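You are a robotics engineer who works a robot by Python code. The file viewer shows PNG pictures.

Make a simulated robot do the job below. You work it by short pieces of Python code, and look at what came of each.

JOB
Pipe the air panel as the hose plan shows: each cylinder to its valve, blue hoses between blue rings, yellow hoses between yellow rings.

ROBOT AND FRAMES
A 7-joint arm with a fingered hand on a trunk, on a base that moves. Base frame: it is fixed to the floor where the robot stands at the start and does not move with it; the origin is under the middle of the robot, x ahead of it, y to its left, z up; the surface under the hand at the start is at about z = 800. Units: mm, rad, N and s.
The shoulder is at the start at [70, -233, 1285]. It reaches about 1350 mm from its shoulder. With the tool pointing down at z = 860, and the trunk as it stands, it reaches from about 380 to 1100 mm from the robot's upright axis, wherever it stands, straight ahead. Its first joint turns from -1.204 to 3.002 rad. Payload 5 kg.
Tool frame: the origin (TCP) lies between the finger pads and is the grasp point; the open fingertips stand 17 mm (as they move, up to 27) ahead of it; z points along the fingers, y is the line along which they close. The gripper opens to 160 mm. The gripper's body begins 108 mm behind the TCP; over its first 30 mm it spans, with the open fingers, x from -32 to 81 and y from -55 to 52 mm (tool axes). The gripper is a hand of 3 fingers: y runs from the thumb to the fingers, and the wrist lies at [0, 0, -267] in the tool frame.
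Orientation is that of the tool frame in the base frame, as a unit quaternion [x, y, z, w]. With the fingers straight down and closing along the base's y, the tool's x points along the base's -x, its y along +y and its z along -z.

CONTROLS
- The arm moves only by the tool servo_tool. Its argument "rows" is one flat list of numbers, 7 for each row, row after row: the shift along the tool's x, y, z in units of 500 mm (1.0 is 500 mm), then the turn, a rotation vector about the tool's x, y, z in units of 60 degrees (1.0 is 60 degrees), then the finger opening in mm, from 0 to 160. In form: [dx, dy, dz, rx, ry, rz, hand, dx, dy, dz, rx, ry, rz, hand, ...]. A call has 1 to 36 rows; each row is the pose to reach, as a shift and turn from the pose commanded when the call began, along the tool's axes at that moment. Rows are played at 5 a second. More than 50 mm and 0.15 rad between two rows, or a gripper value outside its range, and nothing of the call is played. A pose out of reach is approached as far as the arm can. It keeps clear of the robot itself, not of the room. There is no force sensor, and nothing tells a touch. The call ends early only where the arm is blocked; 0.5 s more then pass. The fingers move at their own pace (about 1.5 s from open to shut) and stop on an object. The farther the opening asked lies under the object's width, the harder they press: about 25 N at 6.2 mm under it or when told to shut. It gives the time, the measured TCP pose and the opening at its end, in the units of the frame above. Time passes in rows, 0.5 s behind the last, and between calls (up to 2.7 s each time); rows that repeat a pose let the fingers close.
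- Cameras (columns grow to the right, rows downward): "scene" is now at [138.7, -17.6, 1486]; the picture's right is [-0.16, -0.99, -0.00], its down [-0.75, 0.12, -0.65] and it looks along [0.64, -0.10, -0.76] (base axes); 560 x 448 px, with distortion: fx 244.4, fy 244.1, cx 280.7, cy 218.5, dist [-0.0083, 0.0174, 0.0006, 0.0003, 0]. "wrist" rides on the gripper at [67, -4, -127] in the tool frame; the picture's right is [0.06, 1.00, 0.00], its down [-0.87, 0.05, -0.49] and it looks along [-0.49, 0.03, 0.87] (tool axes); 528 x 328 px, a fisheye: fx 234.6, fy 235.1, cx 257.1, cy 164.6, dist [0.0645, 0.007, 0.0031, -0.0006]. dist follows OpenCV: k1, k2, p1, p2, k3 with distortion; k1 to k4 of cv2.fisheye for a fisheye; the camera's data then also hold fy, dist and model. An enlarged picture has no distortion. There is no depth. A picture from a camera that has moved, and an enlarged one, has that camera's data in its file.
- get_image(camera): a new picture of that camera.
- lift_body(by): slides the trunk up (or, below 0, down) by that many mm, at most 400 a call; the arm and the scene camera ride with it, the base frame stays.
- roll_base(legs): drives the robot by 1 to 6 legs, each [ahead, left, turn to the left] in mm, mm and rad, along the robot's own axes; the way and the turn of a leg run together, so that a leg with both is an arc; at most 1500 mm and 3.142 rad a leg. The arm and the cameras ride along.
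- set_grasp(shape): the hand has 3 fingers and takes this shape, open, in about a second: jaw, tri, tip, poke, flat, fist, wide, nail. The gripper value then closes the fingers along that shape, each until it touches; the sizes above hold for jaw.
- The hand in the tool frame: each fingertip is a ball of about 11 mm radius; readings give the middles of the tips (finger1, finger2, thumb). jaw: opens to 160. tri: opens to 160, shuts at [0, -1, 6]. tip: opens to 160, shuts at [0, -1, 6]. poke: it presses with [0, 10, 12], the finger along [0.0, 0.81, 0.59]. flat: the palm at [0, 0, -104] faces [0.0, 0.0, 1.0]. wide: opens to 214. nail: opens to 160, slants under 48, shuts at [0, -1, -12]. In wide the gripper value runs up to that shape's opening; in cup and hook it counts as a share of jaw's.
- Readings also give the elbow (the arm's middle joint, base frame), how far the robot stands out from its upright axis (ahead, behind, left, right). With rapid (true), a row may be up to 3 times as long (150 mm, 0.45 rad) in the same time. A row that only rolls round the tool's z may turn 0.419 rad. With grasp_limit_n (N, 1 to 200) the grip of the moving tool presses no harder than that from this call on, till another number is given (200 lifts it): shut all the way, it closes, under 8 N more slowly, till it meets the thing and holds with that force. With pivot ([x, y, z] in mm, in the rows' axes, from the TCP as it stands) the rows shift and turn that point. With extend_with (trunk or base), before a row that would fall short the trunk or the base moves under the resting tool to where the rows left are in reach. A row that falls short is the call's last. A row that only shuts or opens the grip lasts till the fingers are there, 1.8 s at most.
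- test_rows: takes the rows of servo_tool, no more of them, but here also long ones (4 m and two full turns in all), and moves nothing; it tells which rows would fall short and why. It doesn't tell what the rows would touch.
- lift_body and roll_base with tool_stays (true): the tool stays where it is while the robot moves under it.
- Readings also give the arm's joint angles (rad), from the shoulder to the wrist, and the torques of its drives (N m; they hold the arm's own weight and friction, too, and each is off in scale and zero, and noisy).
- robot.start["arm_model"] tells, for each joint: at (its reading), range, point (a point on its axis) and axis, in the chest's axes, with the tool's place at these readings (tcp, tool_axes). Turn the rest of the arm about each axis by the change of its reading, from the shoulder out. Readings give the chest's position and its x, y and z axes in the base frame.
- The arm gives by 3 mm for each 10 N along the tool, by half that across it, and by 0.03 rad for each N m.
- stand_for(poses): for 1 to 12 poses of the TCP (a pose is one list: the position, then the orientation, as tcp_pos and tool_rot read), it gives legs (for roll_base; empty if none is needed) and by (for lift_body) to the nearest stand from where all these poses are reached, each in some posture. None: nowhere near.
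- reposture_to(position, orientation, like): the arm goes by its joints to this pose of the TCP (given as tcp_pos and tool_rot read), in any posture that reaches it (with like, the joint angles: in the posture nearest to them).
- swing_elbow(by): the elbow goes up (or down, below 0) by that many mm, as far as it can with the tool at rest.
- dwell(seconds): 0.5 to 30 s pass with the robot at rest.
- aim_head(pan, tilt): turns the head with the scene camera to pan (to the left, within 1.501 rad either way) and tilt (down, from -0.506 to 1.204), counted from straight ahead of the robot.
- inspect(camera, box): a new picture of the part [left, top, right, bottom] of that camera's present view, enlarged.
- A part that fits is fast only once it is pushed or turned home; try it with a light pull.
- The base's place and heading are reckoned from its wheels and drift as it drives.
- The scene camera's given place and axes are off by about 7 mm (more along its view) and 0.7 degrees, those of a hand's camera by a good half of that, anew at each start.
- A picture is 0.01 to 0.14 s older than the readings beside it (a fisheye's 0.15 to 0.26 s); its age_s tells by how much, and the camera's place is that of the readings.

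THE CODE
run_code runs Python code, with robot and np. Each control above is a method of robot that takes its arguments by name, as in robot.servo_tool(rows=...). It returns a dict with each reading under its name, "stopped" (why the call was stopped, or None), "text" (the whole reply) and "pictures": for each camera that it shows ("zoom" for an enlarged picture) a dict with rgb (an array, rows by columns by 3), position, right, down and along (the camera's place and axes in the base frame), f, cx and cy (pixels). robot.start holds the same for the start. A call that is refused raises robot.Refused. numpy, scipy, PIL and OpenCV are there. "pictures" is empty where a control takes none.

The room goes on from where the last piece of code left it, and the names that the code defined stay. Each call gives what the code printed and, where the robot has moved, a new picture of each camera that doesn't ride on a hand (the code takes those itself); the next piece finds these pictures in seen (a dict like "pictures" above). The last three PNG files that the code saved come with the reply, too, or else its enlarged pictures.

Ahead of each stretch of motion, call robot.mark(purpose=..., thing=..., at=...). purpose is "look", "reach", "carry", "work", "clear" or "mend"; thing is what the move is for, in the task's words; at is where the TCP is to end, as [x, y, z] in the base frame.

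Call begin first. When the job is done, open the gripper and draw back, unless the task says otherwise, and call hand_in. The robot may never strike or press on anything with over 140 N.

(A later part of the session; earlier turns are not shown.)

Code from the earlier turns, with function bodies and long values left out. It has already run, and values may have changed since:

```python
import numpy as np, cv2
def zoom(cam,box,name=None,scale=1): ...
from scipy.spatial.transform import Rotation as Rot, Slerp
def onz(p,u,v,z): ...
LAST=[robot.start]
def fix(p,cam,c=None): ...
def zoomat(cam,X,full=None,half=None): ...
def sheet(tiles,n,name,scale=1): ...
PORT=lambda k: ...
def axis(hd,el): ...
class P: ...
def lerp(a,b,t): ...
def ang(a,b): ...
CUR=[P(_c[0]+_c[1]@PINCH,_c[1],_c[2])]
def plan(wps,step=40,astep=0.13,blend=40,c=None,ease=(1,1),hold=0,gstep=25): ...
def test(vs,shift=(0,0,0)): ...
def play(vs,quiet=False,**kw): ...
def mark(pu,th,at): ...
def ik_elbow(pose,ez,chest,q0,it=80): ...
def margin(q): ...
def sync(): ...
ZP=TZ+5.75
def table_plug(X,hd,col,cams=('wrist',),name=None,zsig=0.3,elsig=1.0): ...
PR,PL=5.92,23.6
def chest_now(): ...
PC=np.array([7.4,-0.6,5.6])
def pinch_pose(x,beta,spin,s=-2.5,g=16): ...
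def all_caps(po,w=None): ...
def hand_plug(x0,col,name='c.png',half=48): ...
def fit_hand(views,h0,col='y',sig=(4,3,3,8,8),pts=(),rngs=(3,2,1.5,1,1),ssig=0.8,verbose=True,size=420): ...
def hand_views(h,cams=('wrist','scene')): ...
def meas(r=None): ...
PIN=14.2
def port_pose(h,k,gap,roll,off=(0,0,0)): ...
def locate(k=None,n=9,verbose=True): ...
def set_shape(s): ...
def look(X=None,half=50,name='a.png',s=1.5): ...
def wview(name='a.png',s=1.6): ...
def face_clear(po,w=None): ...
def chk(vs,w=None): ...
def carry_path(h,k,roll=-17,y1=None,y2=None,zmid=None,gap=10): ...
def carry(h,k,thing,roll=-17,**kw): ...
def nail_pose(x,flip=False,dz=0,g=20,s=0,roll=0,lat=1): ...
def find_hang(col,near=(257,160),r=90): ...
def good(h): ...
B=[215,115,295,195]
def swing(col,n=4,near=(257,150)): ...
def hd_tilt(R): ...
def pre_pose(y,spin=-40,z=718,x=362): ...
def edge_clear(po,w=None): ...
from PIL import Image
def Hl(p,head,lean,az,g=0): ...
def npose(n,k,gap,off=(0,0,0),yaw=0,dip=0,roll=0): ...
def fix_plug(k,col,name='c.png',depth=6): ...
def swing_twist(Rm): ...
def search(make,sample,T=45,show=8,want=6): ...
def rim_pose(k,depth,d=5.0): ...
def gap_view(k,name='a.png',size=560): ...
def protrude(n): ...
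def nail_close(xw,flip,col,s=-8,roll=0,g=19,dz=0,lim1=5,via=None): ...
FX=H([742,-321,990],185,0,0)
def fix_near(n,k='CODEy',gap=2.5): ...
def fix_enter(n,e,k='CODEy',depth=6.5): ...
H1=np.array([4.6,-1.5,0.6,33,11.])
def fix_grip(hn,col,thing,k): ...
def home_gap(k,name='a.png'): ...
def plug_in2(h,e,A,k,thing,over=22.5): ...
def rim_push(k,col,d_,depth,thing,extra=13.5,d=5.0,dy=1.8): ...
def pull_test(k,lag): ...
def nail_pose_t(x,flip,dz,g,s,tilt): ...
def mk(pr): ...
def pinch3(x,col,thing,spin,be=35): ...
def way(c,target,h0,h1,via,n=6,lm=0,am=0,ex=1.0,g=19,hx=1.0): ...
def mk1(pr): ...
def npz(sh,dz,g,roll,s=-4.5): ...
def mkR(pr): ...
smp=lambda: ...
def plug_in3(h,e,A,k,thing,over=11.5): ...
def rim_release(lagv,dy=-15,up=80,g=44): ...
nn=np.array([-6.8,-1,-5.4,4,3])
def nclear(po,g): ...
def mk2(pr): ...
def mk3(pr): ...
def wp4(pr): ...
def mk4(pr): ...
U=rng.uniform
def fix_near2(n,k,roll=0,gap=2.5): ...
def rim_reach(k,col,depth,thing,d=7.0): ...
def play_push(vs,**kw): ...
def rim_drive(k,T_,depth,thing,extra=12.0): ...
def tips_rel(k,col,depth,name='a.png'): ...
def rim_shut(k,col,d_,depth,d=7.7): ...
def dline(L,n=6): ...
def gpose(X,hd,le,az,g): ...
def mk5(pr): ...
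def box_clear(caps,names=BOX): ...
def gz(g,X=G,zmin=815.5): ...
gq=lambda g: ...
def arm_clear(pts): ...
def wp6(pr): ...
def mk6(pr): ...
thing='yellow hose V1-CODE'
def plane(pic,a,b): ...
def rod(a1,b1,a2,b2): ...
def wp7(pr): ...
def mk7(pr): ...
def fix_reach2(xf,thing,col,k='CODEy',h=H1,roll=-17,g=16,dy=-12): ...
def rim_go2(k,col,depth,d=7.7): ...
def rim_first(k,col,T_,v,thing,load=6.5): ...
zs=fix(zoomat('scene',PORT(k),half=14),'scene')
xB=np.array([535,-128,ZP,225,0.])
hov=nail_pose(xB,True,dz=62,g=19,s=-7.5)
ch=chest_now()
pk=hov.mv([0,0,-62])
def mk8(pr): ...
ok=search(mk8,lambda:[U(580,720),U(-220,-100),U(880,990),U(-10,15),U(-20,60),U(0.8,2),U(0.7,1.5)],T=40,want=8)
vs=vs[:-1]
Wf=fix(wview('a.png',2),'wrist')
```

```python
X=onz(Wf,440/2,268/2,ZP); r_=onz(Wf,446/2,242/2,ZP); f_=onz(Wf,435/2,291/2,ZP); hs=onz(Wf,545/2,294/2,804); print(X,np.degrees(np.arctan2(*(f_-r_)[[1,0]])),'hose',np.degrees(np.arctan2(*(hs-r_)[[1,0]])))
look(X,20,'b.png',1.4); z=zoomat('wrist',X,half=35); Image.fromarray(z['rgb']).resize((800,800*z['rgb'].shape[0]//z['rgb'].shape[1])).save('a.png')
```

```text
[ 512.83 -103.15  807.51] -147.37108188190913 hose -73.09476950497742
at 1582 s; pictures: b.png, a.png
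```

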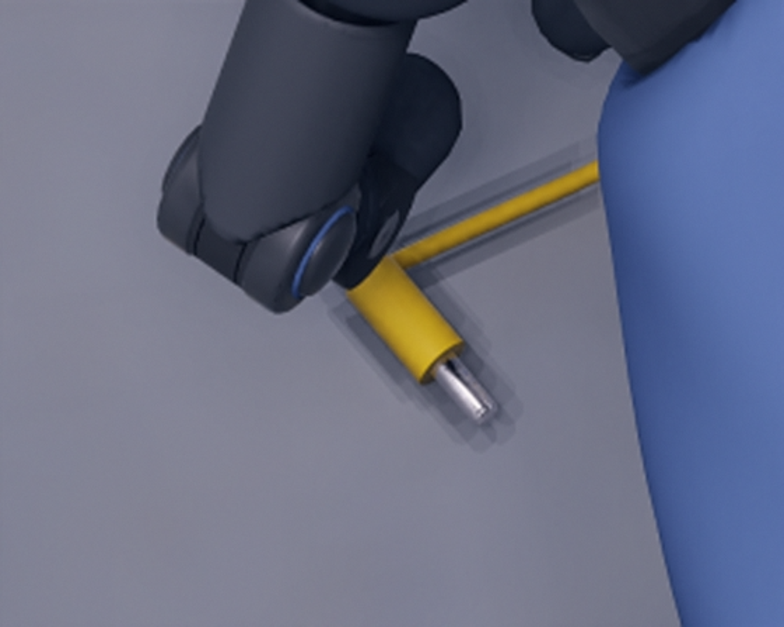

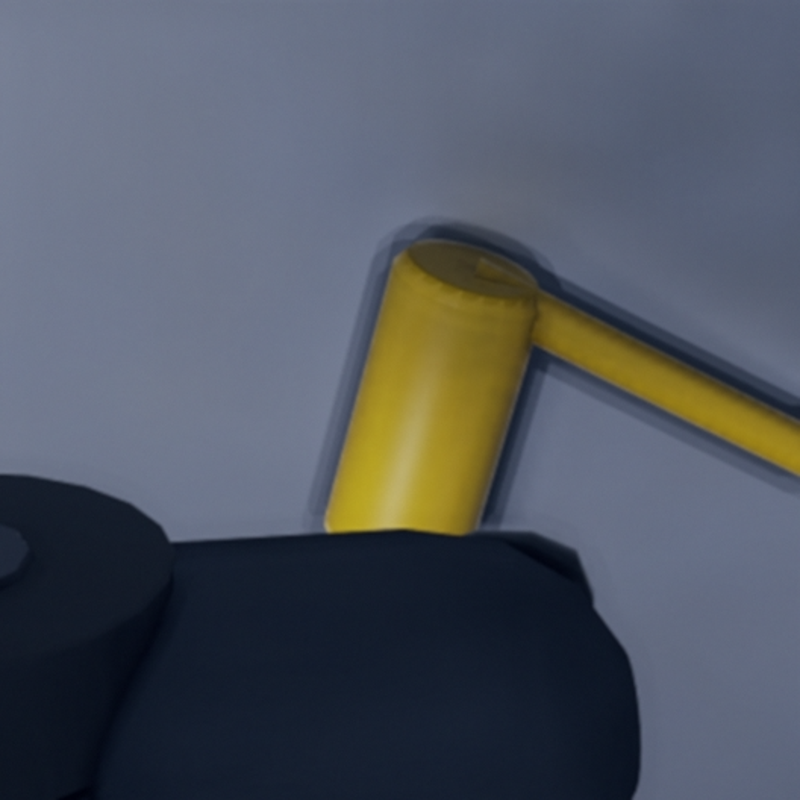

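```python
xB=np.r_[X,-147.5,0]; e0=meas()[0]-CUR[0].p; hov=nail_pose(xB,True,dz=26,g=19,s=-7.5).mv(-0.7*e0)
vs=plan([hov],step=20,astep=0.1,hold=1); t=test(vs+[hov.mv([0,0,-26])]); print(t); assert t.startswith('every'); play(vs)
xw=table_plug(xB[:3],xB[3],'y',name='a.png')
```

```text
every row is in reach
t 1583.8 n 6 pinch [520.96 -97.35 826.28] err [ 1.12  5.32 -2.26] [-0.42 -0.01 -0.44] w 18.2 q [-0.14 -0.05 -0.18  2.01 -0.28 -1.89  1.45] elb [  27. -198.  974.] 
plug [ 515.23 -101.15  807.54 -151.4    -1.28] [54] 1.27
at 1584 s; pictures: scene, a.png
```

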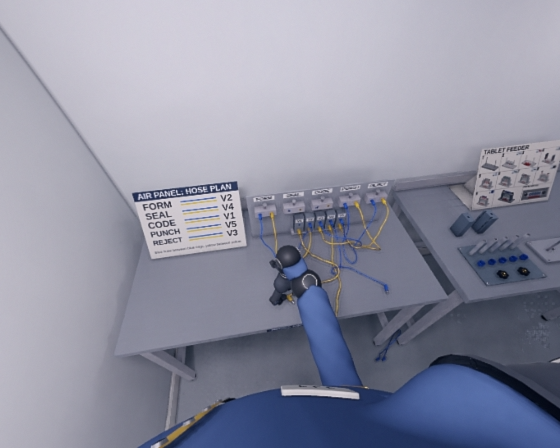

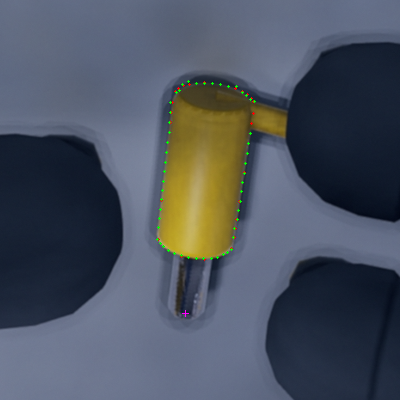

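```python
sync(); xw[:3]+=axis(xw[3],0)*0.3
w0=nail_pose(xw,True,g=19,s=-7.3,dz=0.3); vs=plan([w0.mv([0,0,10]),w0],step=14,astep=0.05,blend=6,hold=1); t=test(vs); assert t.startswith('every'); play(vs)
t0=zoom('wrist',B)['rgb']; p,Rm=meas(); x2=table_plug(xw[:3],xw[3],'y'); print(p,Rm.T@(x2[:3]-p),hd_tilt(Rm))
sheet([cv2.resize(t0,(500,500))],1,'b.png')
```

```text
t 1584.9 n 5 pinch [520.96 -99.07 800.78] err [-0.89 -0.39 -0.42] [0.09 0.14 0.29] w 18.2 q [-0.15 -0.04 -0.18  1.97 -0.26 -1.84  1.49] elb [  20. -202.  973.] 
plug [ 515.2  -101.68  805.55 -150.97   -3.31] [54] 1.53
[520.96 -99.07 800.78] [-6.31 -0.51 -4.75] (np.float64(28.88647610001938), np.float64(-0.07864710083292907), np.float64(-0.14228851276762372))
at 1585 s; pictures: scene, b.png
```

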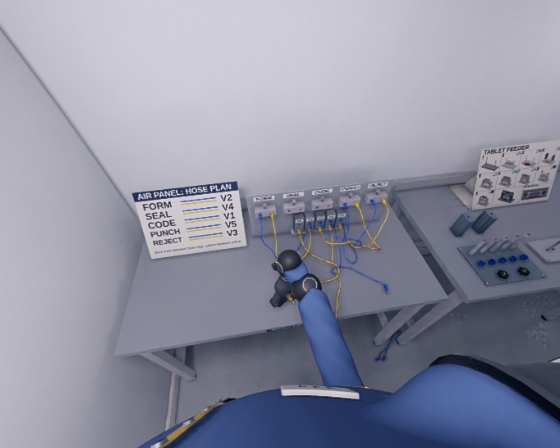

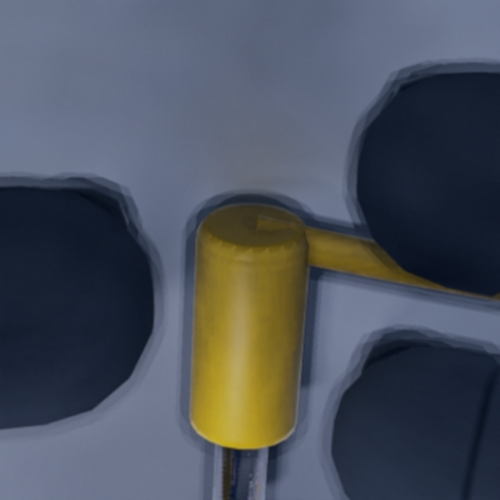

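```python
pk=CUR[0].mv(CUR[0].R@np.array([0.9,0,0]))
play([pk.mv([0,0,0],g=19),pk.mv([0,0,0],g=0)],grasp_limit_n=5,quiet=True); t1=zoom('wrist',B)['rgb']; print('closed',LAST[0]['fingertips'])
play([pk.mv([0,0,0.3],g=0),pk.mv([0,0,0.6],g=0)],grasp_limit_n=12,quiet=True); t2=zoom('wrist',B)['rgb']; print('firm',LAST[0]['fingertips'])
sheet([cv2.resize(t,(400,400)) for t in(t1,t2)],2,'b.png'); pk=CUR[0]
def wp9(pr):
    l1,a1,h2,l2,a2,yB,l3,a3,yC,l4,a4,xB_,z1=pr
    return [pk.mv([0,0,40]),Hl([560,-215,z1],55,l1,a1),Hl([xB_,yB,1060],h2,l2,a2),Hl([680,yC,1055],150,l3,a3),Hl([715,-335,1035],175,l4,a4),FX]
def mk9(pr): return [plan(wp9(pr),c=pk,astep=0.145,step=44,blend=60)+[npose(nn,'CODEy',-7)]]
ok=search(mk9,lambda:[U(15,40),U(-45,0),U(90,120),U(42,58),U(-35,-5),U(-420,-340),U(40,58),U(0,35),U(-390,-340),U(18,36),U(35,75),U(620,680),U(930,990)],T=60,want=5)
```

```text
closed [[15.5, 10.3, -11.8], [-15.2, 13.1, -12.7], [-0.6, -15.7, -13.6]]
firm [[15.7, 6.2, -13.8], [-14.7, 10.7, -11.8], [0.2, -12.5, -12.5]]
(99, (99, ''), [27], array([  16.46,  -19.41,  101.7 ,   50.09,  -14.01, -388.49,   42.92,   29.08, -342.79,   22.23,   59.43,  642.64,  972.11]))
(99, (99, ''), [28], array([  34.29,   -4.85,   99.84,   50.78,   -6.41, -408.92,   54.94,   25.65, -341.7 ,   26.79,   53.21,  652.72,  951.67]))
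(99, (99, ''), [28], array([  34.16,   -2.  ,   97.24,   53.14,  -16.92, -354.98,   52.29,    6.86, -383.25,   24.06,   42.45,  656.14,  935.27]))
(99, (99, ''), [29], array([  31.88,   -9.66,   91.24,   56.2 ,  -10.39, -416.59,   49.86,    0.97, -366.16,   19.46,   58.04,  624.63,  935.35]))
(99, (99, ''), [30], array([  39.27,   -8.61,  110.18,   54.6 ,  -28.59, -411.72,   45.8 ,   26.63, -352.23,   30.92,   51.68,  650.52,  974.4 ]))
(19, (19, 'the arm would meet the'), [27], array([  16.37,   -3.63,  115.64,   44.22,  -15.77, -393.55,   43.78,   29.66, -352.35,   28.39,   59.82,  672.18,  950.48]))
(15, (15, 'the arm would meet the'), [27], array([  27.33,  -34.68,  103.59,   44.73,  -24.63, -368.54,   44.98,   22.85, -350.14,   29.33,   53.77,  643.44,  934.34]))
7 tried
at 1587 s; pictures: scene, b.png
```

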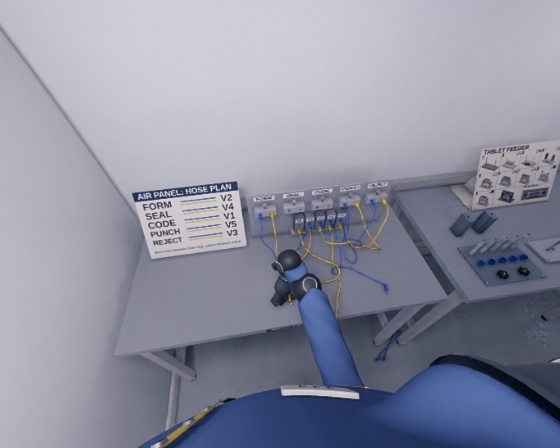

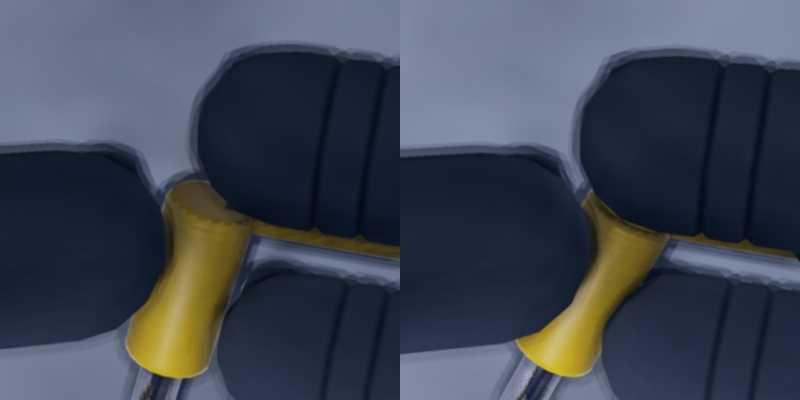

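```python
def mkD(pr):
    y,sp,l1,a1,l2,a2,h1,zz=pr
    e_=pre_pose(y,sp,z=zz); hd,le,az=swing_twist(e_.R); hd%=360
    W=[pk.mv([0,0,35]),Hl([470,(y-100)/2,890],h1,l1,a1),Hl([385,y,868],140,l2,a2),Hl([368,y,800],hd-5,(le+l2)/2,(az+a2)/2),e_]
    v1=plan(W,c=pk,astep=0.145,hold=1); gp=pinch_pose(np.array([388,y+8,zz-42,175,-88.]),35,sp,s=-5,g=20)
    return [v1+[P([332,y-13,zz-28],e_.R,40),gp]]
for ylo,yhi in((-150,-100),(-355,-335)):
    ok=search(mkD,lambda:[U(ylo,yhi),U(-30,20),U(0,30),U(-60,40),U(5,30),U(-60,40),U(70,100),750],T=35,want=4,show=4)
for zc in(703,715,725,735):
    print(zc,[round(edge_clear(pinch_pose(np.array([388,-340,zc,175,-88.]),35,sp,s=-5,g=20),30)) for sp in(-30,-15,0,15)])
Image.fromarray(zs['rgb']).save('a.png')
```

```text
(99, (99, ''), [22], array([-115.67,   -3.16,   11.31,  -31.31,   19.56,   20.38,   80.54,  750.  ]))
(99, (99, ''), [23], array([-122.52,   14.27,   26.15,  -46.78,   12.63,  -19.22,   93.18,  750.  ]))
(99, (99, ''), [23], array([-122.66,   -7.35,   11.6 ,  -22.49,   26.6 ,   11.21,   97.35,  750.  ]))
(99, (99, ''), [25], array([-135.79,  -29.51,    3.31,  -46.87,   15.81,   17.58,   82.13,  750.  ]))
7 tried
(99, (99, ''), [22], array([-350.67,   17.31,    2.57,  -24.8 ,   16.66,  -33.58,   80.73,  750.  ]))
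(99, (99, ''), [24], array([-344.46,  -17.41,   21.89,  -37.54,   25.93,   10.08,   73.88,  750.  ]))
(99, (99, ''), [25], array([-338.12,  -20.17,   16.7 ,  -38.76,   20.48,  -34.96,   79.46,  750.  ]))
(99, (99, ''), [25], array([-351.35,  -15.13,   20.6 ,  -10.94,   13.07,  -53.1 ,   71.38,  750.  ]))
9 tried
703 [14, 7, -2, -12]
715 [5, -1, -6, -12]
725 [1, -8, -11, -12]
735 [1, -8, -12, -12]
at 1587 s; pictures: scene, a.png
```

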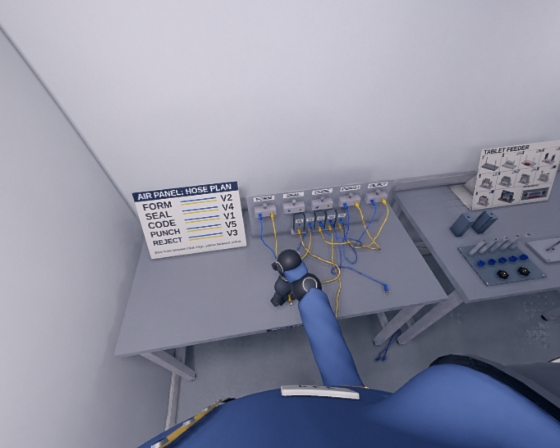

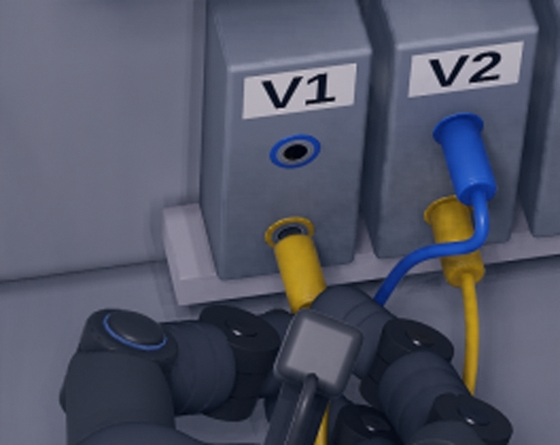

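```python
for pr in([-135,-15,11,-30,20,15,85,740],[-135,-20,8,-40,17,17,83,740],[-130,-10,11,-25,24,12,92,740]):
    full=mkD(pr)[0]; t=test(full); print(t[:150])
    if t.startswith('every'): break
vs=full[:-2]; assert t.startswith('every') and chk(vs,5)
thing='yellow hose V1-CODE'; mark('carry',thing,vs[-1]); play(vs,grasp_limit_n=15); print(LAST[0]['fingertips'])
wview('a.png',1.5); look(np.array([560,-180,800.]),85,'b.png',1.8)
```

```text
every row is in reach
n 21 face 207 edge -2 wrist 190 q [ 0.14  0.86 -1.56  2.11  0.73 -0.95 -0.4 ] every row is in reach
t 1593.6 n 21 pinch [ 359.53 -134.88  738.31] err [-2.47  0.12 -1.69] [ 0.13 -0.07  0.24] w 0.0 q [-0.14  0.8  -1.2   2.11  0.63 -0.91 -0.56] elb [  28. -613. 1121.] 
[[14.7, 3.6, -15.1], [-15.1, 10.3, -11.4], [0.5, -11.5, -13.5]]
at 1594 s; pictures: scene, a.png, b.png
```

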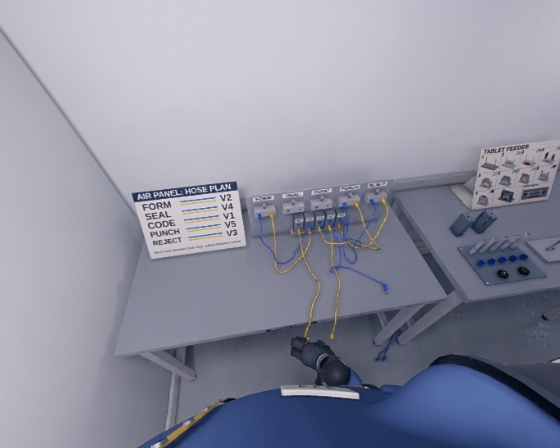

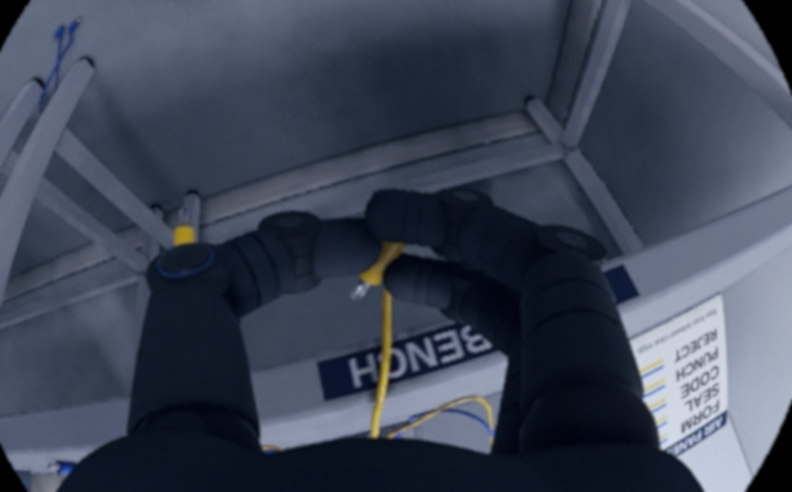

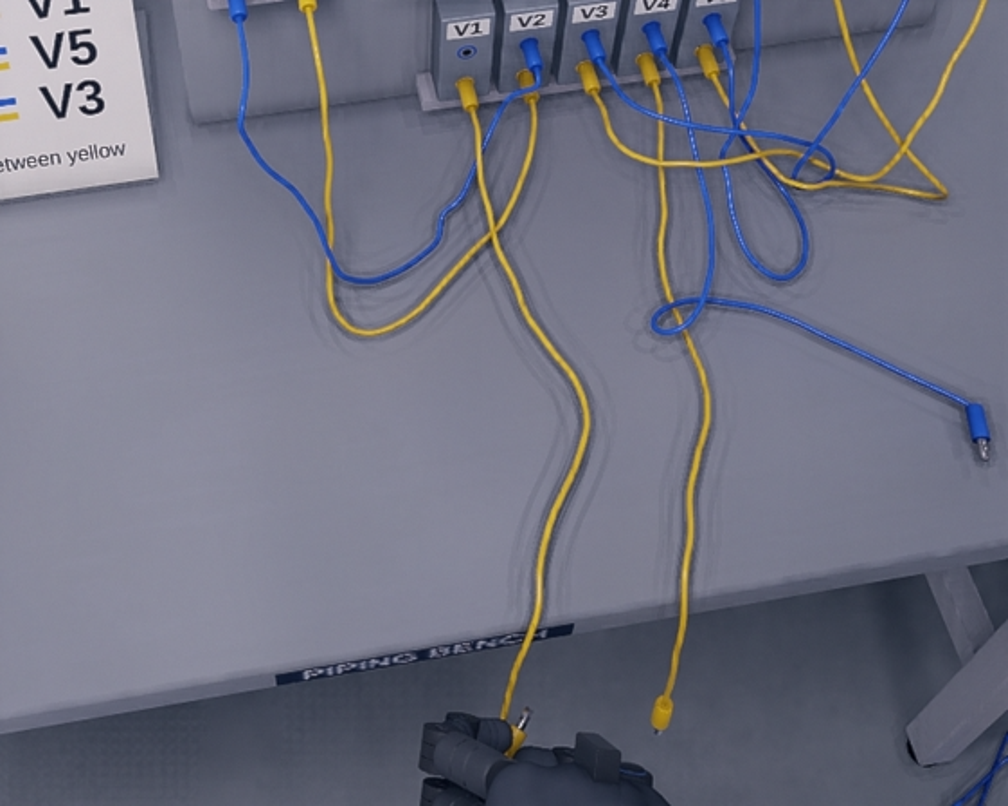

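```python
c=CUR[0].mv([2,0,-14]); tg=P([334,-146,706],pre_pose(0,-20).R,40)
print('open clearance',edge_clear(tg,160),[np.round(a) for a,b,r in all_caps(tg,160)[:15:5]])
vs=[lerp(CUR[0],c,0.5),c,c,c.mv([0,0,0],g=30)]+plan([c.mv([-14,-3,-4],g=40),tg],c=c.mv([0,0,0],g=30),step=18,blend=10); t=test(vs); print(t); assert t.startswith('every') and edge_clear(tg,160)>12
mark('clear',thing,tg); play(vs); wview('b.png',1.2); set_shape('jaw'); wview('a.png',1.6); print(swing('y',near=(257,160)))
```

```text
open clearance 48.47428524539698 [array([333., -55., 719.]), array([358., -62., 733.]), array([ 328., -233.,  676.])]
every row is in reach
t 1596.6 n 9 pinch [ 333.07 -145.91  702.76] err [-0.93  0.09 -3.24] [ 0.56 -0.    0.04] w 38.7 q [-0.15  0.84 -1.23  2.06  0.54 -0.79 -0.51] elb [  20. -626. 1137.] 
plug px [(np.int64(246), np.int64(179)), (np.int64(246), np.int64(179)), (np.int64(246), np.int64(179)), (np.int64(246), np.int64(179))]
0
at 1598 s; pictures: scene, b.png, a.png
```

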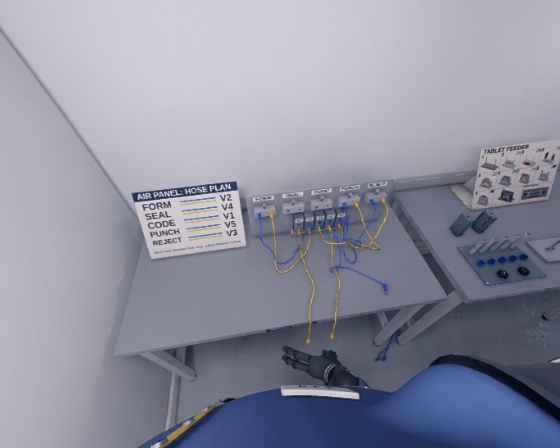

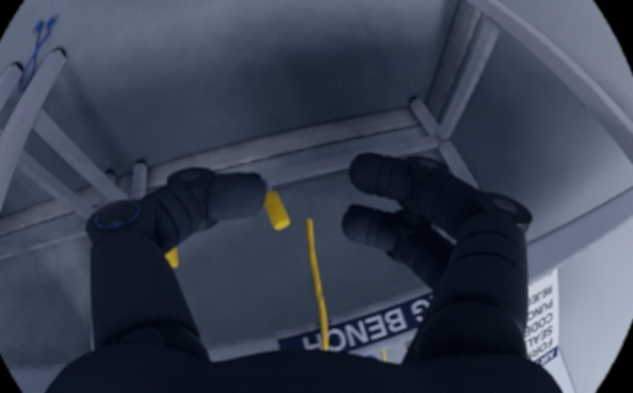

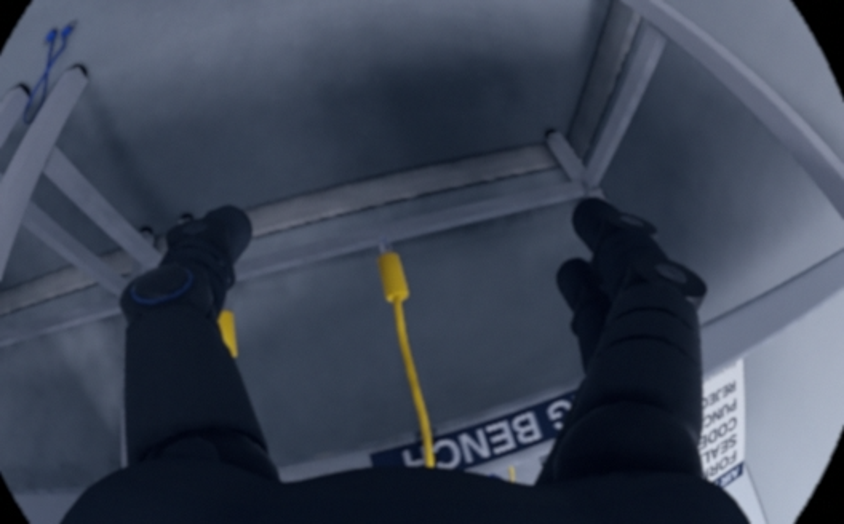

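```python
print(swing('y',near=(250,175)))
x=find_hang('y',(250,175)); print(x)
for sp in(-40,-30,-20,-10,0):
    gp=pinch_pose(x,35,sp,s=-5,g=20); print(sp,np.round(hd_tilt(gp.R)),round(edge_clear(gp,30)),test(plan([gp.mv(-gp.R[:,2]*16,g=40),gp],step=16))[:110])
```

```text
plug px [(np.int64(246), np.int64(179)), (np.int64(246), np.int64(179)), (np.int64(246), np.int64(179)), (np.int64(246), np.int64(179))]
0
plug [ 376.68 -154.35  690.48  187.96  -95.78] [ 0.1   0.01 -0.99] [53] 0.98 sd [0.52 0.03 0.27 1.82 0.96]
tri [ 378.33 -155.    690.24] [0.8 0.8] plug [ 376.48 -154.39  690.58  184.05  -96.31] [53, 46] 1.74 sd [0.08 0.02 0.06 1.49 0.41]
[ 376.58 -154.37  690.53    6.51  -84.04]
-40 [185. -36.  15.] 38 every row is in reach
-30 [175. -36.  16.] 33 every row is in reach
-20 [164. -35.  17.] 29 every row is in reach
-10 [153. -35.  19.] 25 every row is in reach
0 [143. -34.  19.] 20 every row is in reach
at 1598 s; pictures: scene, b.png
```

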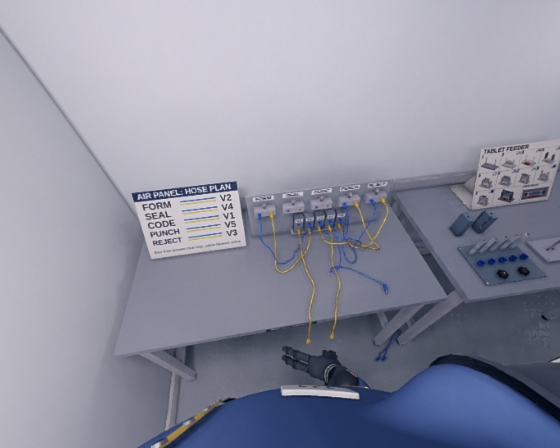

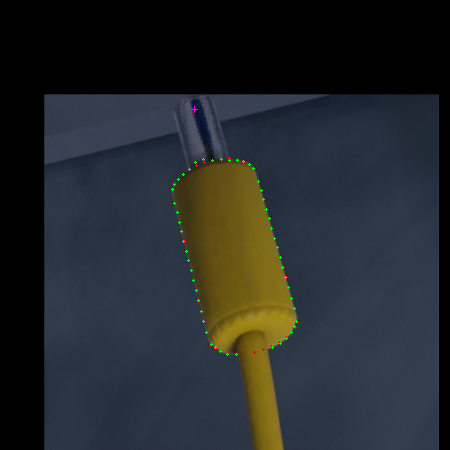

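```python
def close_on(xp,spin=-15,lim=18):
    p,Rm=meas(); a=axis(*xp[3:5]); d=(xp[:3]-5*a)-(p+Rm@PC); c=CUR[0]; g=P(c.p+d*0.9,c.R,17)
    play([g.mv([0,0,0],g=16),g.mv([0,0,0],g=12),g.mv([0,0,0],g=8),g.mv([0,0,0],g=0),g.mv([0,0,0],g=0),g.mv([0,0,0],g=0)],grasp_limit_n=22)
    return g
h=pinch3(x,'y',thing,-20); print(good(h),LAST[0]['fingertips'])
```

```text
n 12 face 400 edge 28 wrist 177 q [-0.14  0.83 -1.22  1.99  0.61 -0.67 -0.56] every row is in reach
t 1601.0 n 12 pinch [ 376.44 -158.89  700.64] err [-1.97 -2.21 -3.58] [ 0.3  -0.02  0.13] w 22.2 q [-0.15  0.83 -1.21  2.    0.62 -0.66 -0.57] elb [  22. -620. 1130.] 
beta 36.8 skew -0.8 centre from pinch (ahead,left,up) [ 2.38  1.41 -2.74] n [53] rms 1.12 sd [0.42 0.06 0.21 3.21 1.07]
too far off [ 2.88 -0.47  2.84]
False [[14.3, 18.7, 6.0], [-15.3, 19.2, 5.8], [-0.5, -24.4, 4.9]]
at 1601 s; pictures: scene, a.png
```

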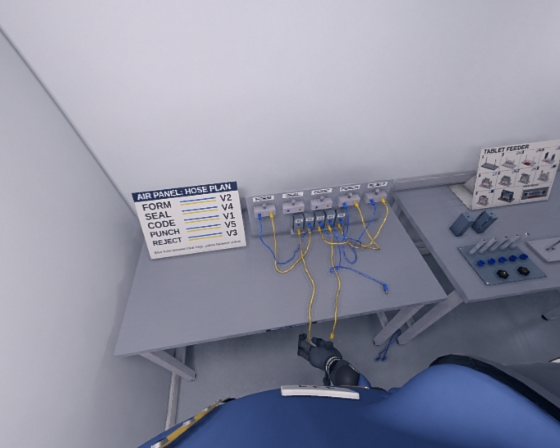

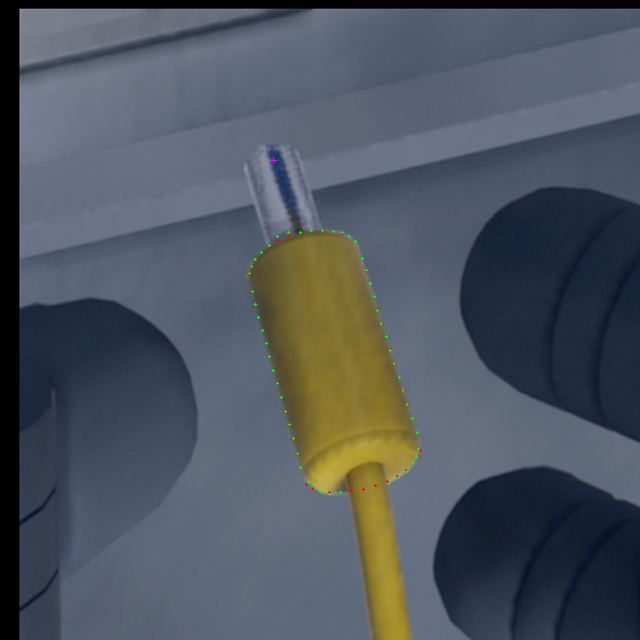

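```python
xp,c_,a_,z_=hand_plug(x,'y',None); p,Rm=meas(); d=(xp[:3]-5*axis(*xp[3:5]))-(p+Rm@PC); print(d)
g=P(CUR[0].p+d*0.95,CUR[0].R,18)
play([g,g.mv([0,0,0],g=15),g.mv([0,0,0],g=12),g.mv([0,0,0],g=8),g.mv([0,0,0],g=0),g.mv([0,0,0],g=0),g.mv([0,0,0],g=0)],grasp_limit_n=22)
h0=np.array([3.8,-2,-1,33,9.]); h,t=fit_hand(hand_views(h0,('wrist',)),h0,'y',sig=(3,3,1.5,6,8)); sheet(t,1,'a.png'); print(good(h),LAST[0]['fingertips'])
```

```text
beta 36.8 skew -0.8 centre from pinch (ahead,left,up) [ 2.37  1.4  -2.72] n [53] rms 1.13 sd [0.42 0.06 0.21 3.07 1.07]
[ 2.85 -0.47  2.85]
t 1603.2 n 7 pinch [ 379.17 -158.91  705.64] err [-1.95 -1.79 -1.28] [0.32 0.02 0.24] w 5.2 q [-0.14  0.83 -1.21  2.    0.61 -0.66 -0.57] elb [  23. -624. 1134.] 
h [ 4.07 -1.74 -0.9  37.04 10.8   0.    0.  ] sd [0.64 0.35 1.22 2.98 2.31] n [28] rms 0.32 tip [ 20.76 -11.75  29.78]
True [[14.6, 14.0, 6.4], [-15.2, 2.2, 2.2], [-0.3, -8.4, 2.2]]
at 1603 s; pictures: scene, a.png
```

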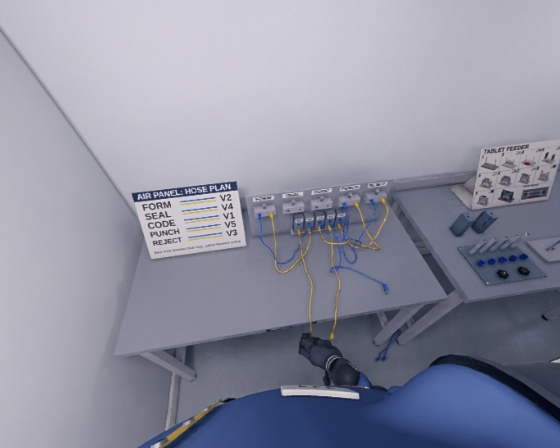

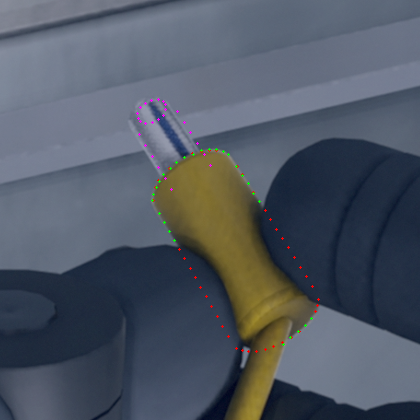

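```python
k='CODEy'
for y1,y2 in((-230,-325),(-270,-335),(-300,-340)):
    vs=carry_path(h,k,-17,y1=y1,y2=y2,zmid=1005); print(chk(vs,5))
Image.fromarray(zs['rgb']).save('a.png')
```

```text
n 33 face 25 edge 22 wrist 189 q [ 0.09  0.47 -0.6   2.    1.03 -1.05  1.79] every row is in reach
True
n 33 face 25 edge 22 wrist 189 q [ 0.1   0.49 -0.64  2.    1.04 -1.06  1.81] every row is in reach
True
n 33 face 25 edge 22 wrist 189 q [ 0.11  0.51 -0.66  2.    1.05 -1.07  1.82] every row is in reach
True
at 1603 s; pictures: scene, a.png
```

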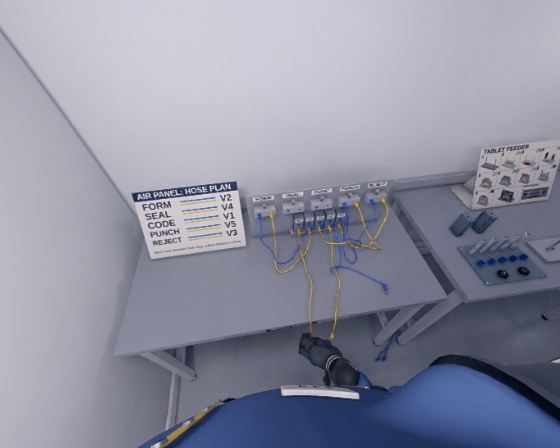

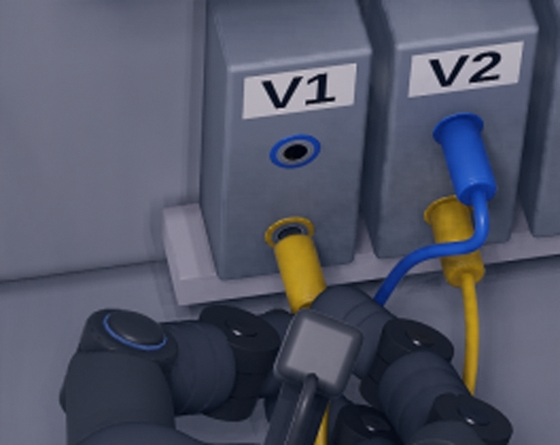

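```python
h,e,A=carry(h,k,thing,roll=-17,y1=-215,y2=-315,zmid=1005)
look(np.array([650,-300,880.]),75,'b.png',1.8)
```

```text
after: every row is in reach
n 33 face 25 edge 22 wrist 189 q [ 0.08  0.45 -0.58  2.    1.02 -1.04  1.77] every row is in reach
t 1610.9 n 33 pinch [ 757.62 -317.2   981.21] err [-0.46 -1.97 -2.49] [0.26 0.14 0.15] w 4.6 q [ 0.13  0.55 -0.7   2.01  1.08 -1.08  1.85] elb [ 160. -504. 1052.] 
wrist clearance 213
h [ 3.07 -2.49 -0.83 37.76 11.71 -0.   -0.  ] sd [0.6  0.33 1.01 2.3  2.14] n [27] rms 0.45 tip [ 20.66 -11.3   28.67]
rings ['CODEy', 'CODEb', 'SEALy', 'SEALb'] hand shift [-0.23 -0.72 -1.64] turn [-0.02  0.05 -0.04] rms 0.34
tip - hole [-11.78  -2.63  -3.82] axis [1.   0.02 0.  ]
at 1611 s; pictures: scene, a.png, b.png
```

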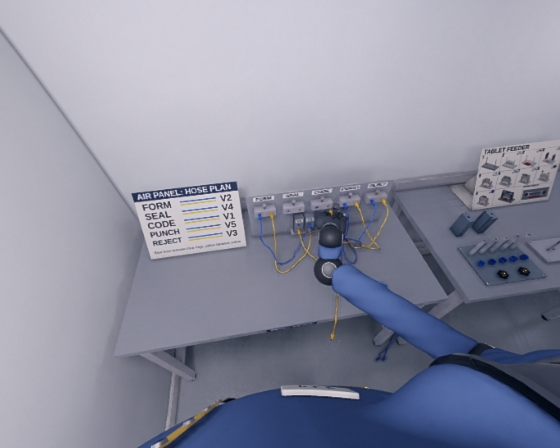

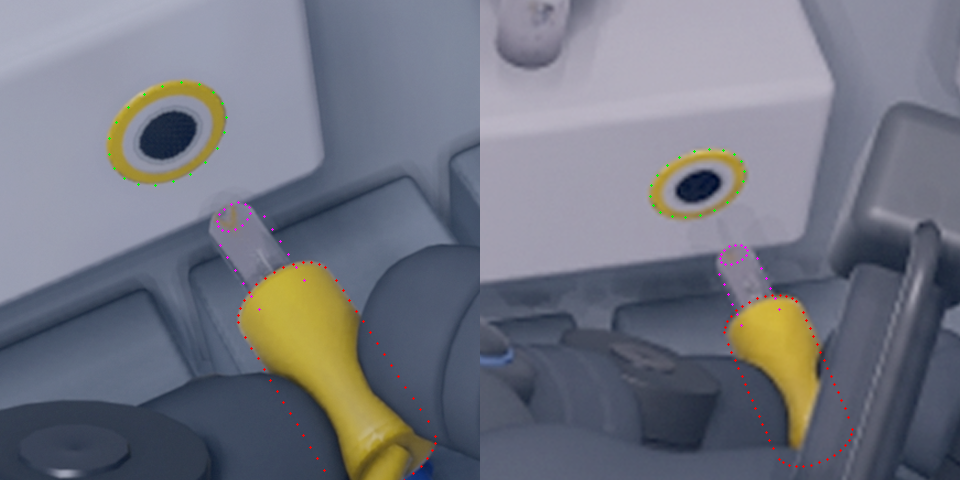

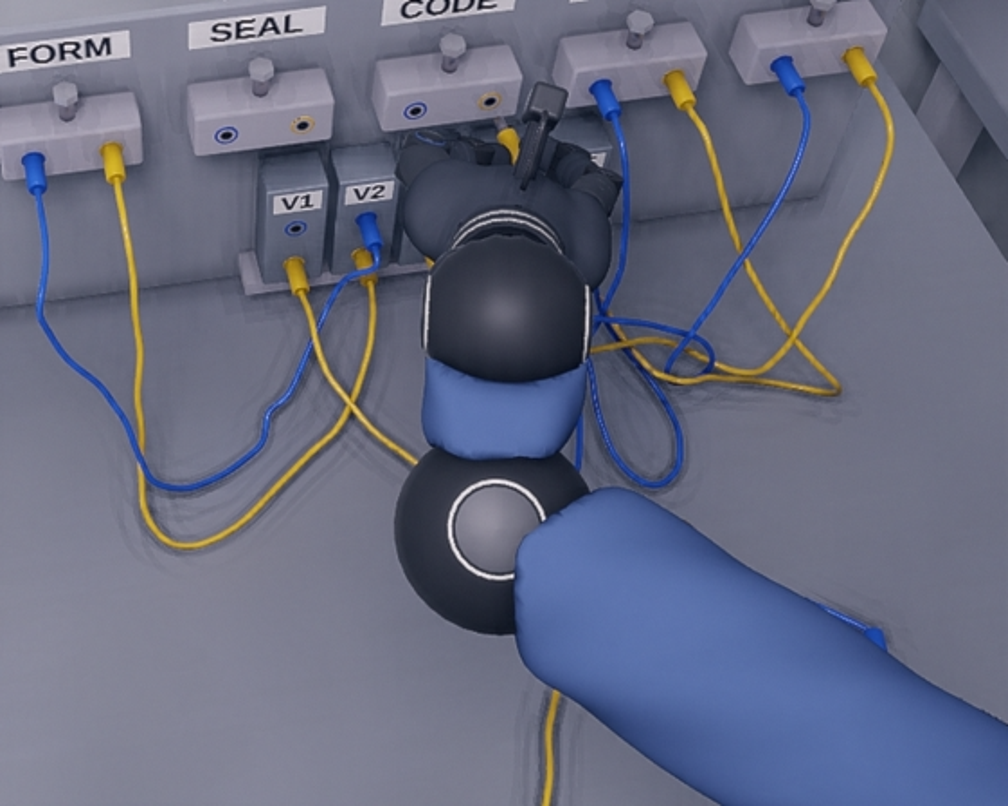

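```python
h,e,okk=plug_in3(h,e,A,k,thing,over=17); print(okk,e); xf2,v=fix_plug(k,'y','a.png',depth=max(7,e[0]))
```

```text
h [ 3.23 -3.22 -0.85 38.01 16.6  -0.    0.  ] sd [0.37 0.25 0.53 1.62 1.4 ] n [28] rms 0.61 tip [ 19.83 -12.47  28.3 ]
rings ['CODEy', 'CODEb', 'SEALy', 'SEALb'] hand shift [-0.89 -1.26 -0.93] turn [-0.1   0.06 -0.04] rms 0.32
tip - hole [-2.28  0.91  0.8 ] axis [ 0.99  0.1  -0.02]
entered: moved [ 4.36 -1.52 -0.64] of 7.8
h [ 2.65 -3.29 -0.96 37.32 19.1  -0.   -0.  ] sd [0.38 0.2  0.54 1.68 0.91] n [26] rms 0.40 tip [ 18.52 -12.89  27.83]
rings ['CODEb', 'SEALy', 'SEALb'] hand shift [ 0.72 -0.8  -0.1 ] turn [-0.03 -0.02 -0.01] rms 0.26
tip - hole [2.94 0.73 0.19] axis [ 0.99  0.14 -0.04]
h [-0.96 -6.3  -1.21 36.9  23.26 -0.01 -0.  ] sd [0.59 0.27 0.67 2.05 1.21] n [10] rms 1.31 tip [ 16.58 -10.36  24.67]
rings ['CODEb', 'SEALy', 'SEALb'] hand shift [-1.31 -1.04 -0.71] turn [-0.02  0.06  0.01] rms 0.37
tip - hole [7.29 2.23 0.02] axis [ 0.98  0.21 -0.07]
True [7.29 2.23 0.02]
rings ['CODEb', 'SEALy', 'SEALb'] hand shift [-1.31 -1.04 -0.71] turn [-0.02  0.06  0.01] rms 0.37
depth, heading, elevation, shift [ 6.34  8.45 -1.15  0.02 -0.27 -0.06] n 23 rms 1.02
at 1615 s; pictures: scene, c.png, b.png, a.png
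```

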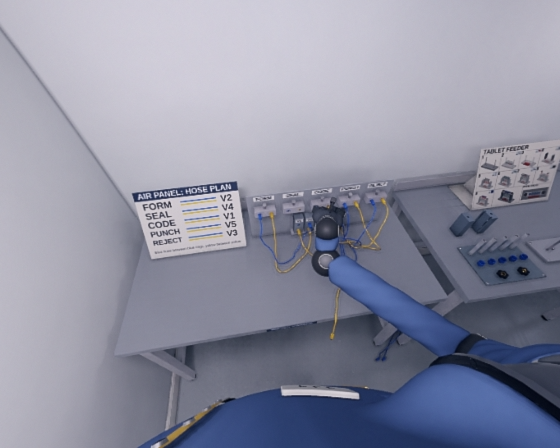

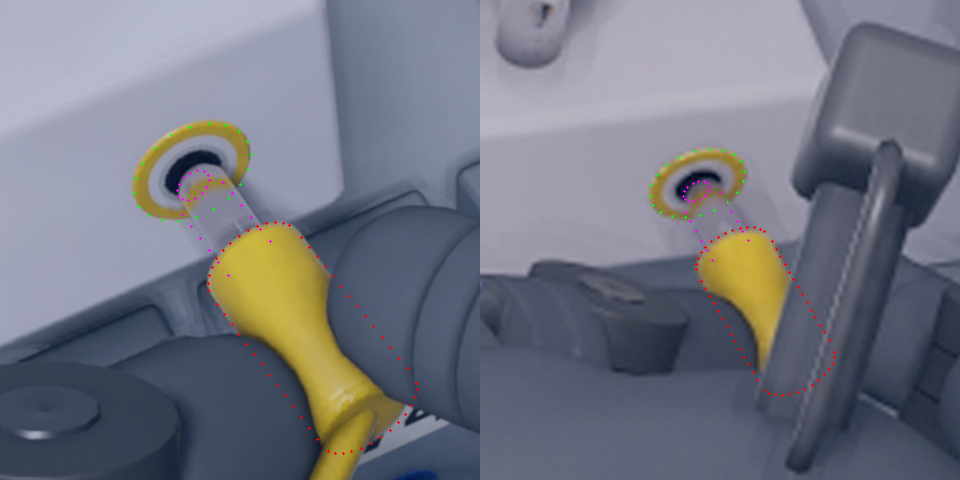

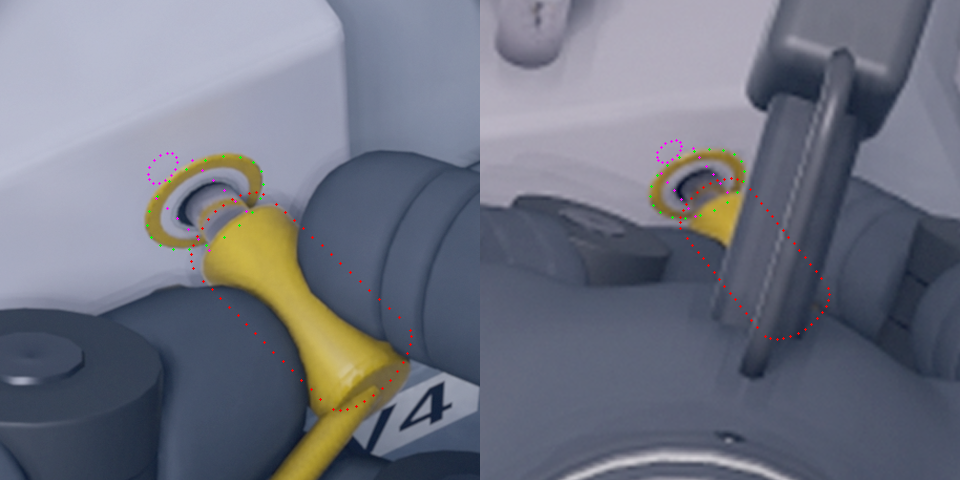

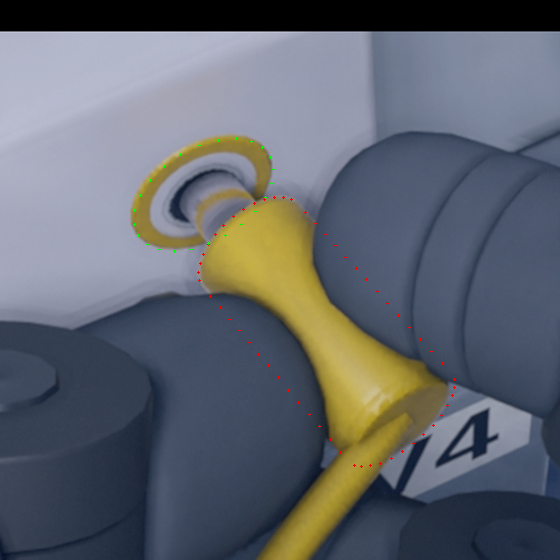

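```python
wview('a.png',2); pt,Rt,_=locate(k); print('cmd-true',CUR[0].p-pt,LAST[0]['fingertips']); look(np.array([680,-290,900.]),45,'b.png',1.6)
```

```text
rings ['CODEb', 'SEALy', 'SEALb'] hand shift [-1.31 -1.04 -0.71] turn [-0.02  0.06  0.01] rms 0.37
cmd-true [7.93 0.89 1.21] [[14.8, 16.0, 5.9], [-14.5, 2.2, 0.5], [-0.3, -4.1, 0.3]]
at 1615 s; pictures: a.png, b.png
```

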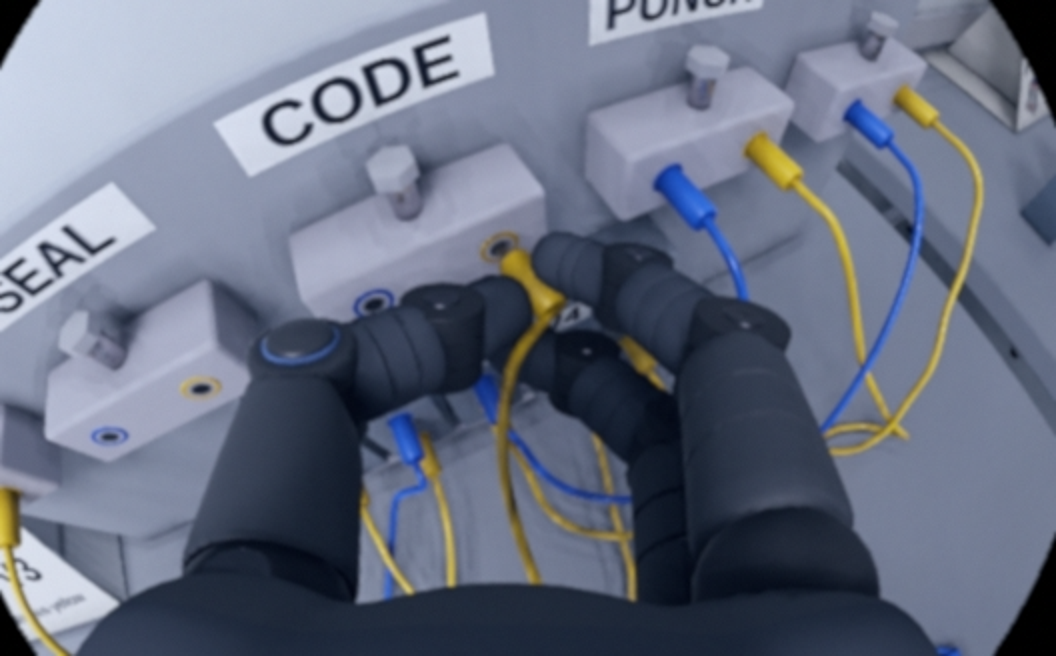

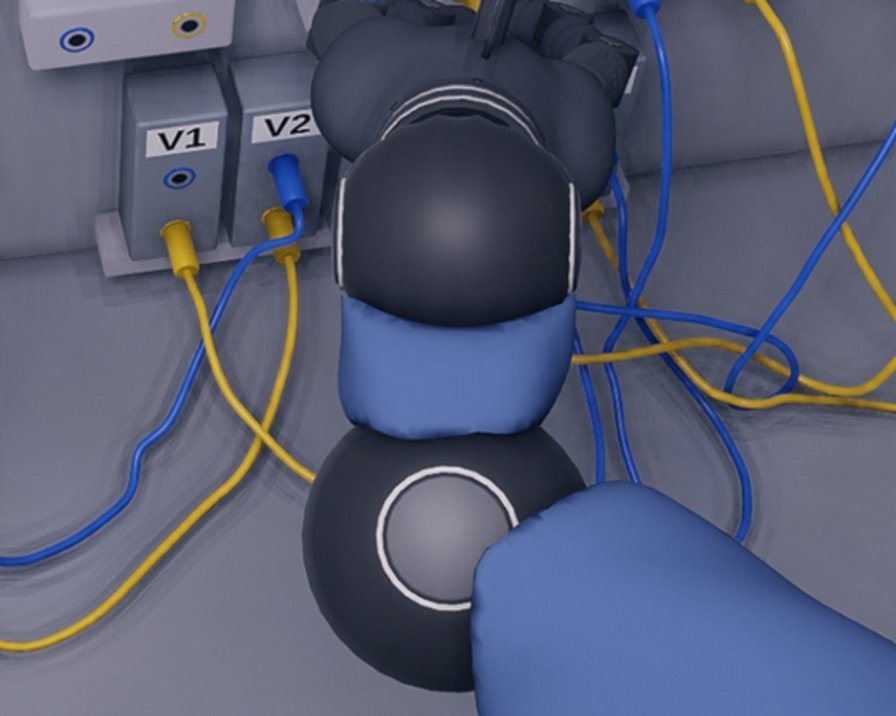

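```python
def turn_about(c,X,deg):
    Rz=Rot.from_euler('z',deg,degrees=True).as_matrix(); return P(X+Rz@(c.p-X),Rz@c.R,c.g)
c=CUR[0].mv([-6.0,0,0]); Xp=PORT(k)+[3,0,0]+(c.p-pt)
g=turn_about(c,Xp,-8.5)
vs=[lerp(CUR[0],c,0.6),turn_about(c,Xp,-2),turn_about(c,Xp,-6),g,g.mv([2,0,0]),g.mv([4.5,0,0]),g.mv([6,0,0]),g.mv([6,0,0])]
print(g.p-c.p,test(vs)); play(vs,quiet=True); xf2,v=fix_plug(k,'y','a.png',depth=7.5); pt,Rt,_=locate(k,verbose=False); print('cmd-true',CUR[0].p-pt,LAST[0]['fingertips'])
```

```text
[1.31 3.88 0.  ] every row is in reach
rings ['SEALy', 'SEALb'] hand shift [-0.95 -0.61 -0.89] turn [-0.05  0.06  0.07] rms 0.37
depth, heading, elevation, shift [ 7.8  -2.15 -0.28  0.   -0.02  0.33] n 23 rms 1.38
cmd-true [6.44 1.06 1.69] [[15.2, 15.9, 7.3], [-14.5, 2.2, 0.5], [-0.3, -4.1, 0.3]]
at 1617 s; pictures: scene, a.png
```

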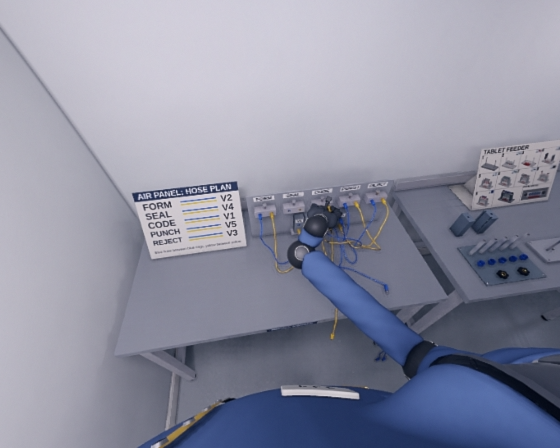

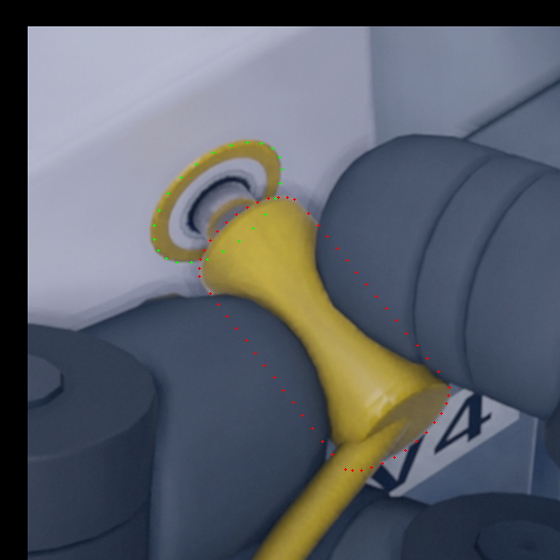

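```python
Rn=port_pose(H1,k,0,-17).R; c=CUR[0].mv([-5,-0.5,-0.5])
tg=P(PORT(k)-[PL+PIN-7.8+7.7,0,0]-Rn@PC,Rn,16).mv([1.0,0.5,0.6]); print(np.degrees(ang(c,tg)))
vs=[lerp(CUR[0],c,0.6),c,c.mv([-1,0,0],g=16)]+[lerp(c,tg,s).mv([0,0,0],g=16) for s in(0.25,0.55,0.85,1,1)]
print(test(vs)); play(vs,quiet=True)
xf2,v=fix_plug(k,'y','c.png',depth=7.8); p,Rm=meas(); d_=(p+Rm@PC)-(xf2[:3]-axis(*xf2[3:5])*PL/2); print('pinch - rear face',d_); wview('b.png',1.8)
```

```text
10.243604248774856
every row is in reach
rings ['CODEb', 'SEALy', 'SEALb'] hand shift [ 1.35 -1.38 -0.78] turn [ 0.09 -0.02 -0.65] rms 1.01
depth, heading, elevation, shift [ 8.48 -0.12 -0.93  0.01 -0.02 -0.09] n 51 rms 0.31
pinch - rear face [-6.16 -2.63 -2.16]
at 1619 s; pictures: scene, c.png, b.png
```

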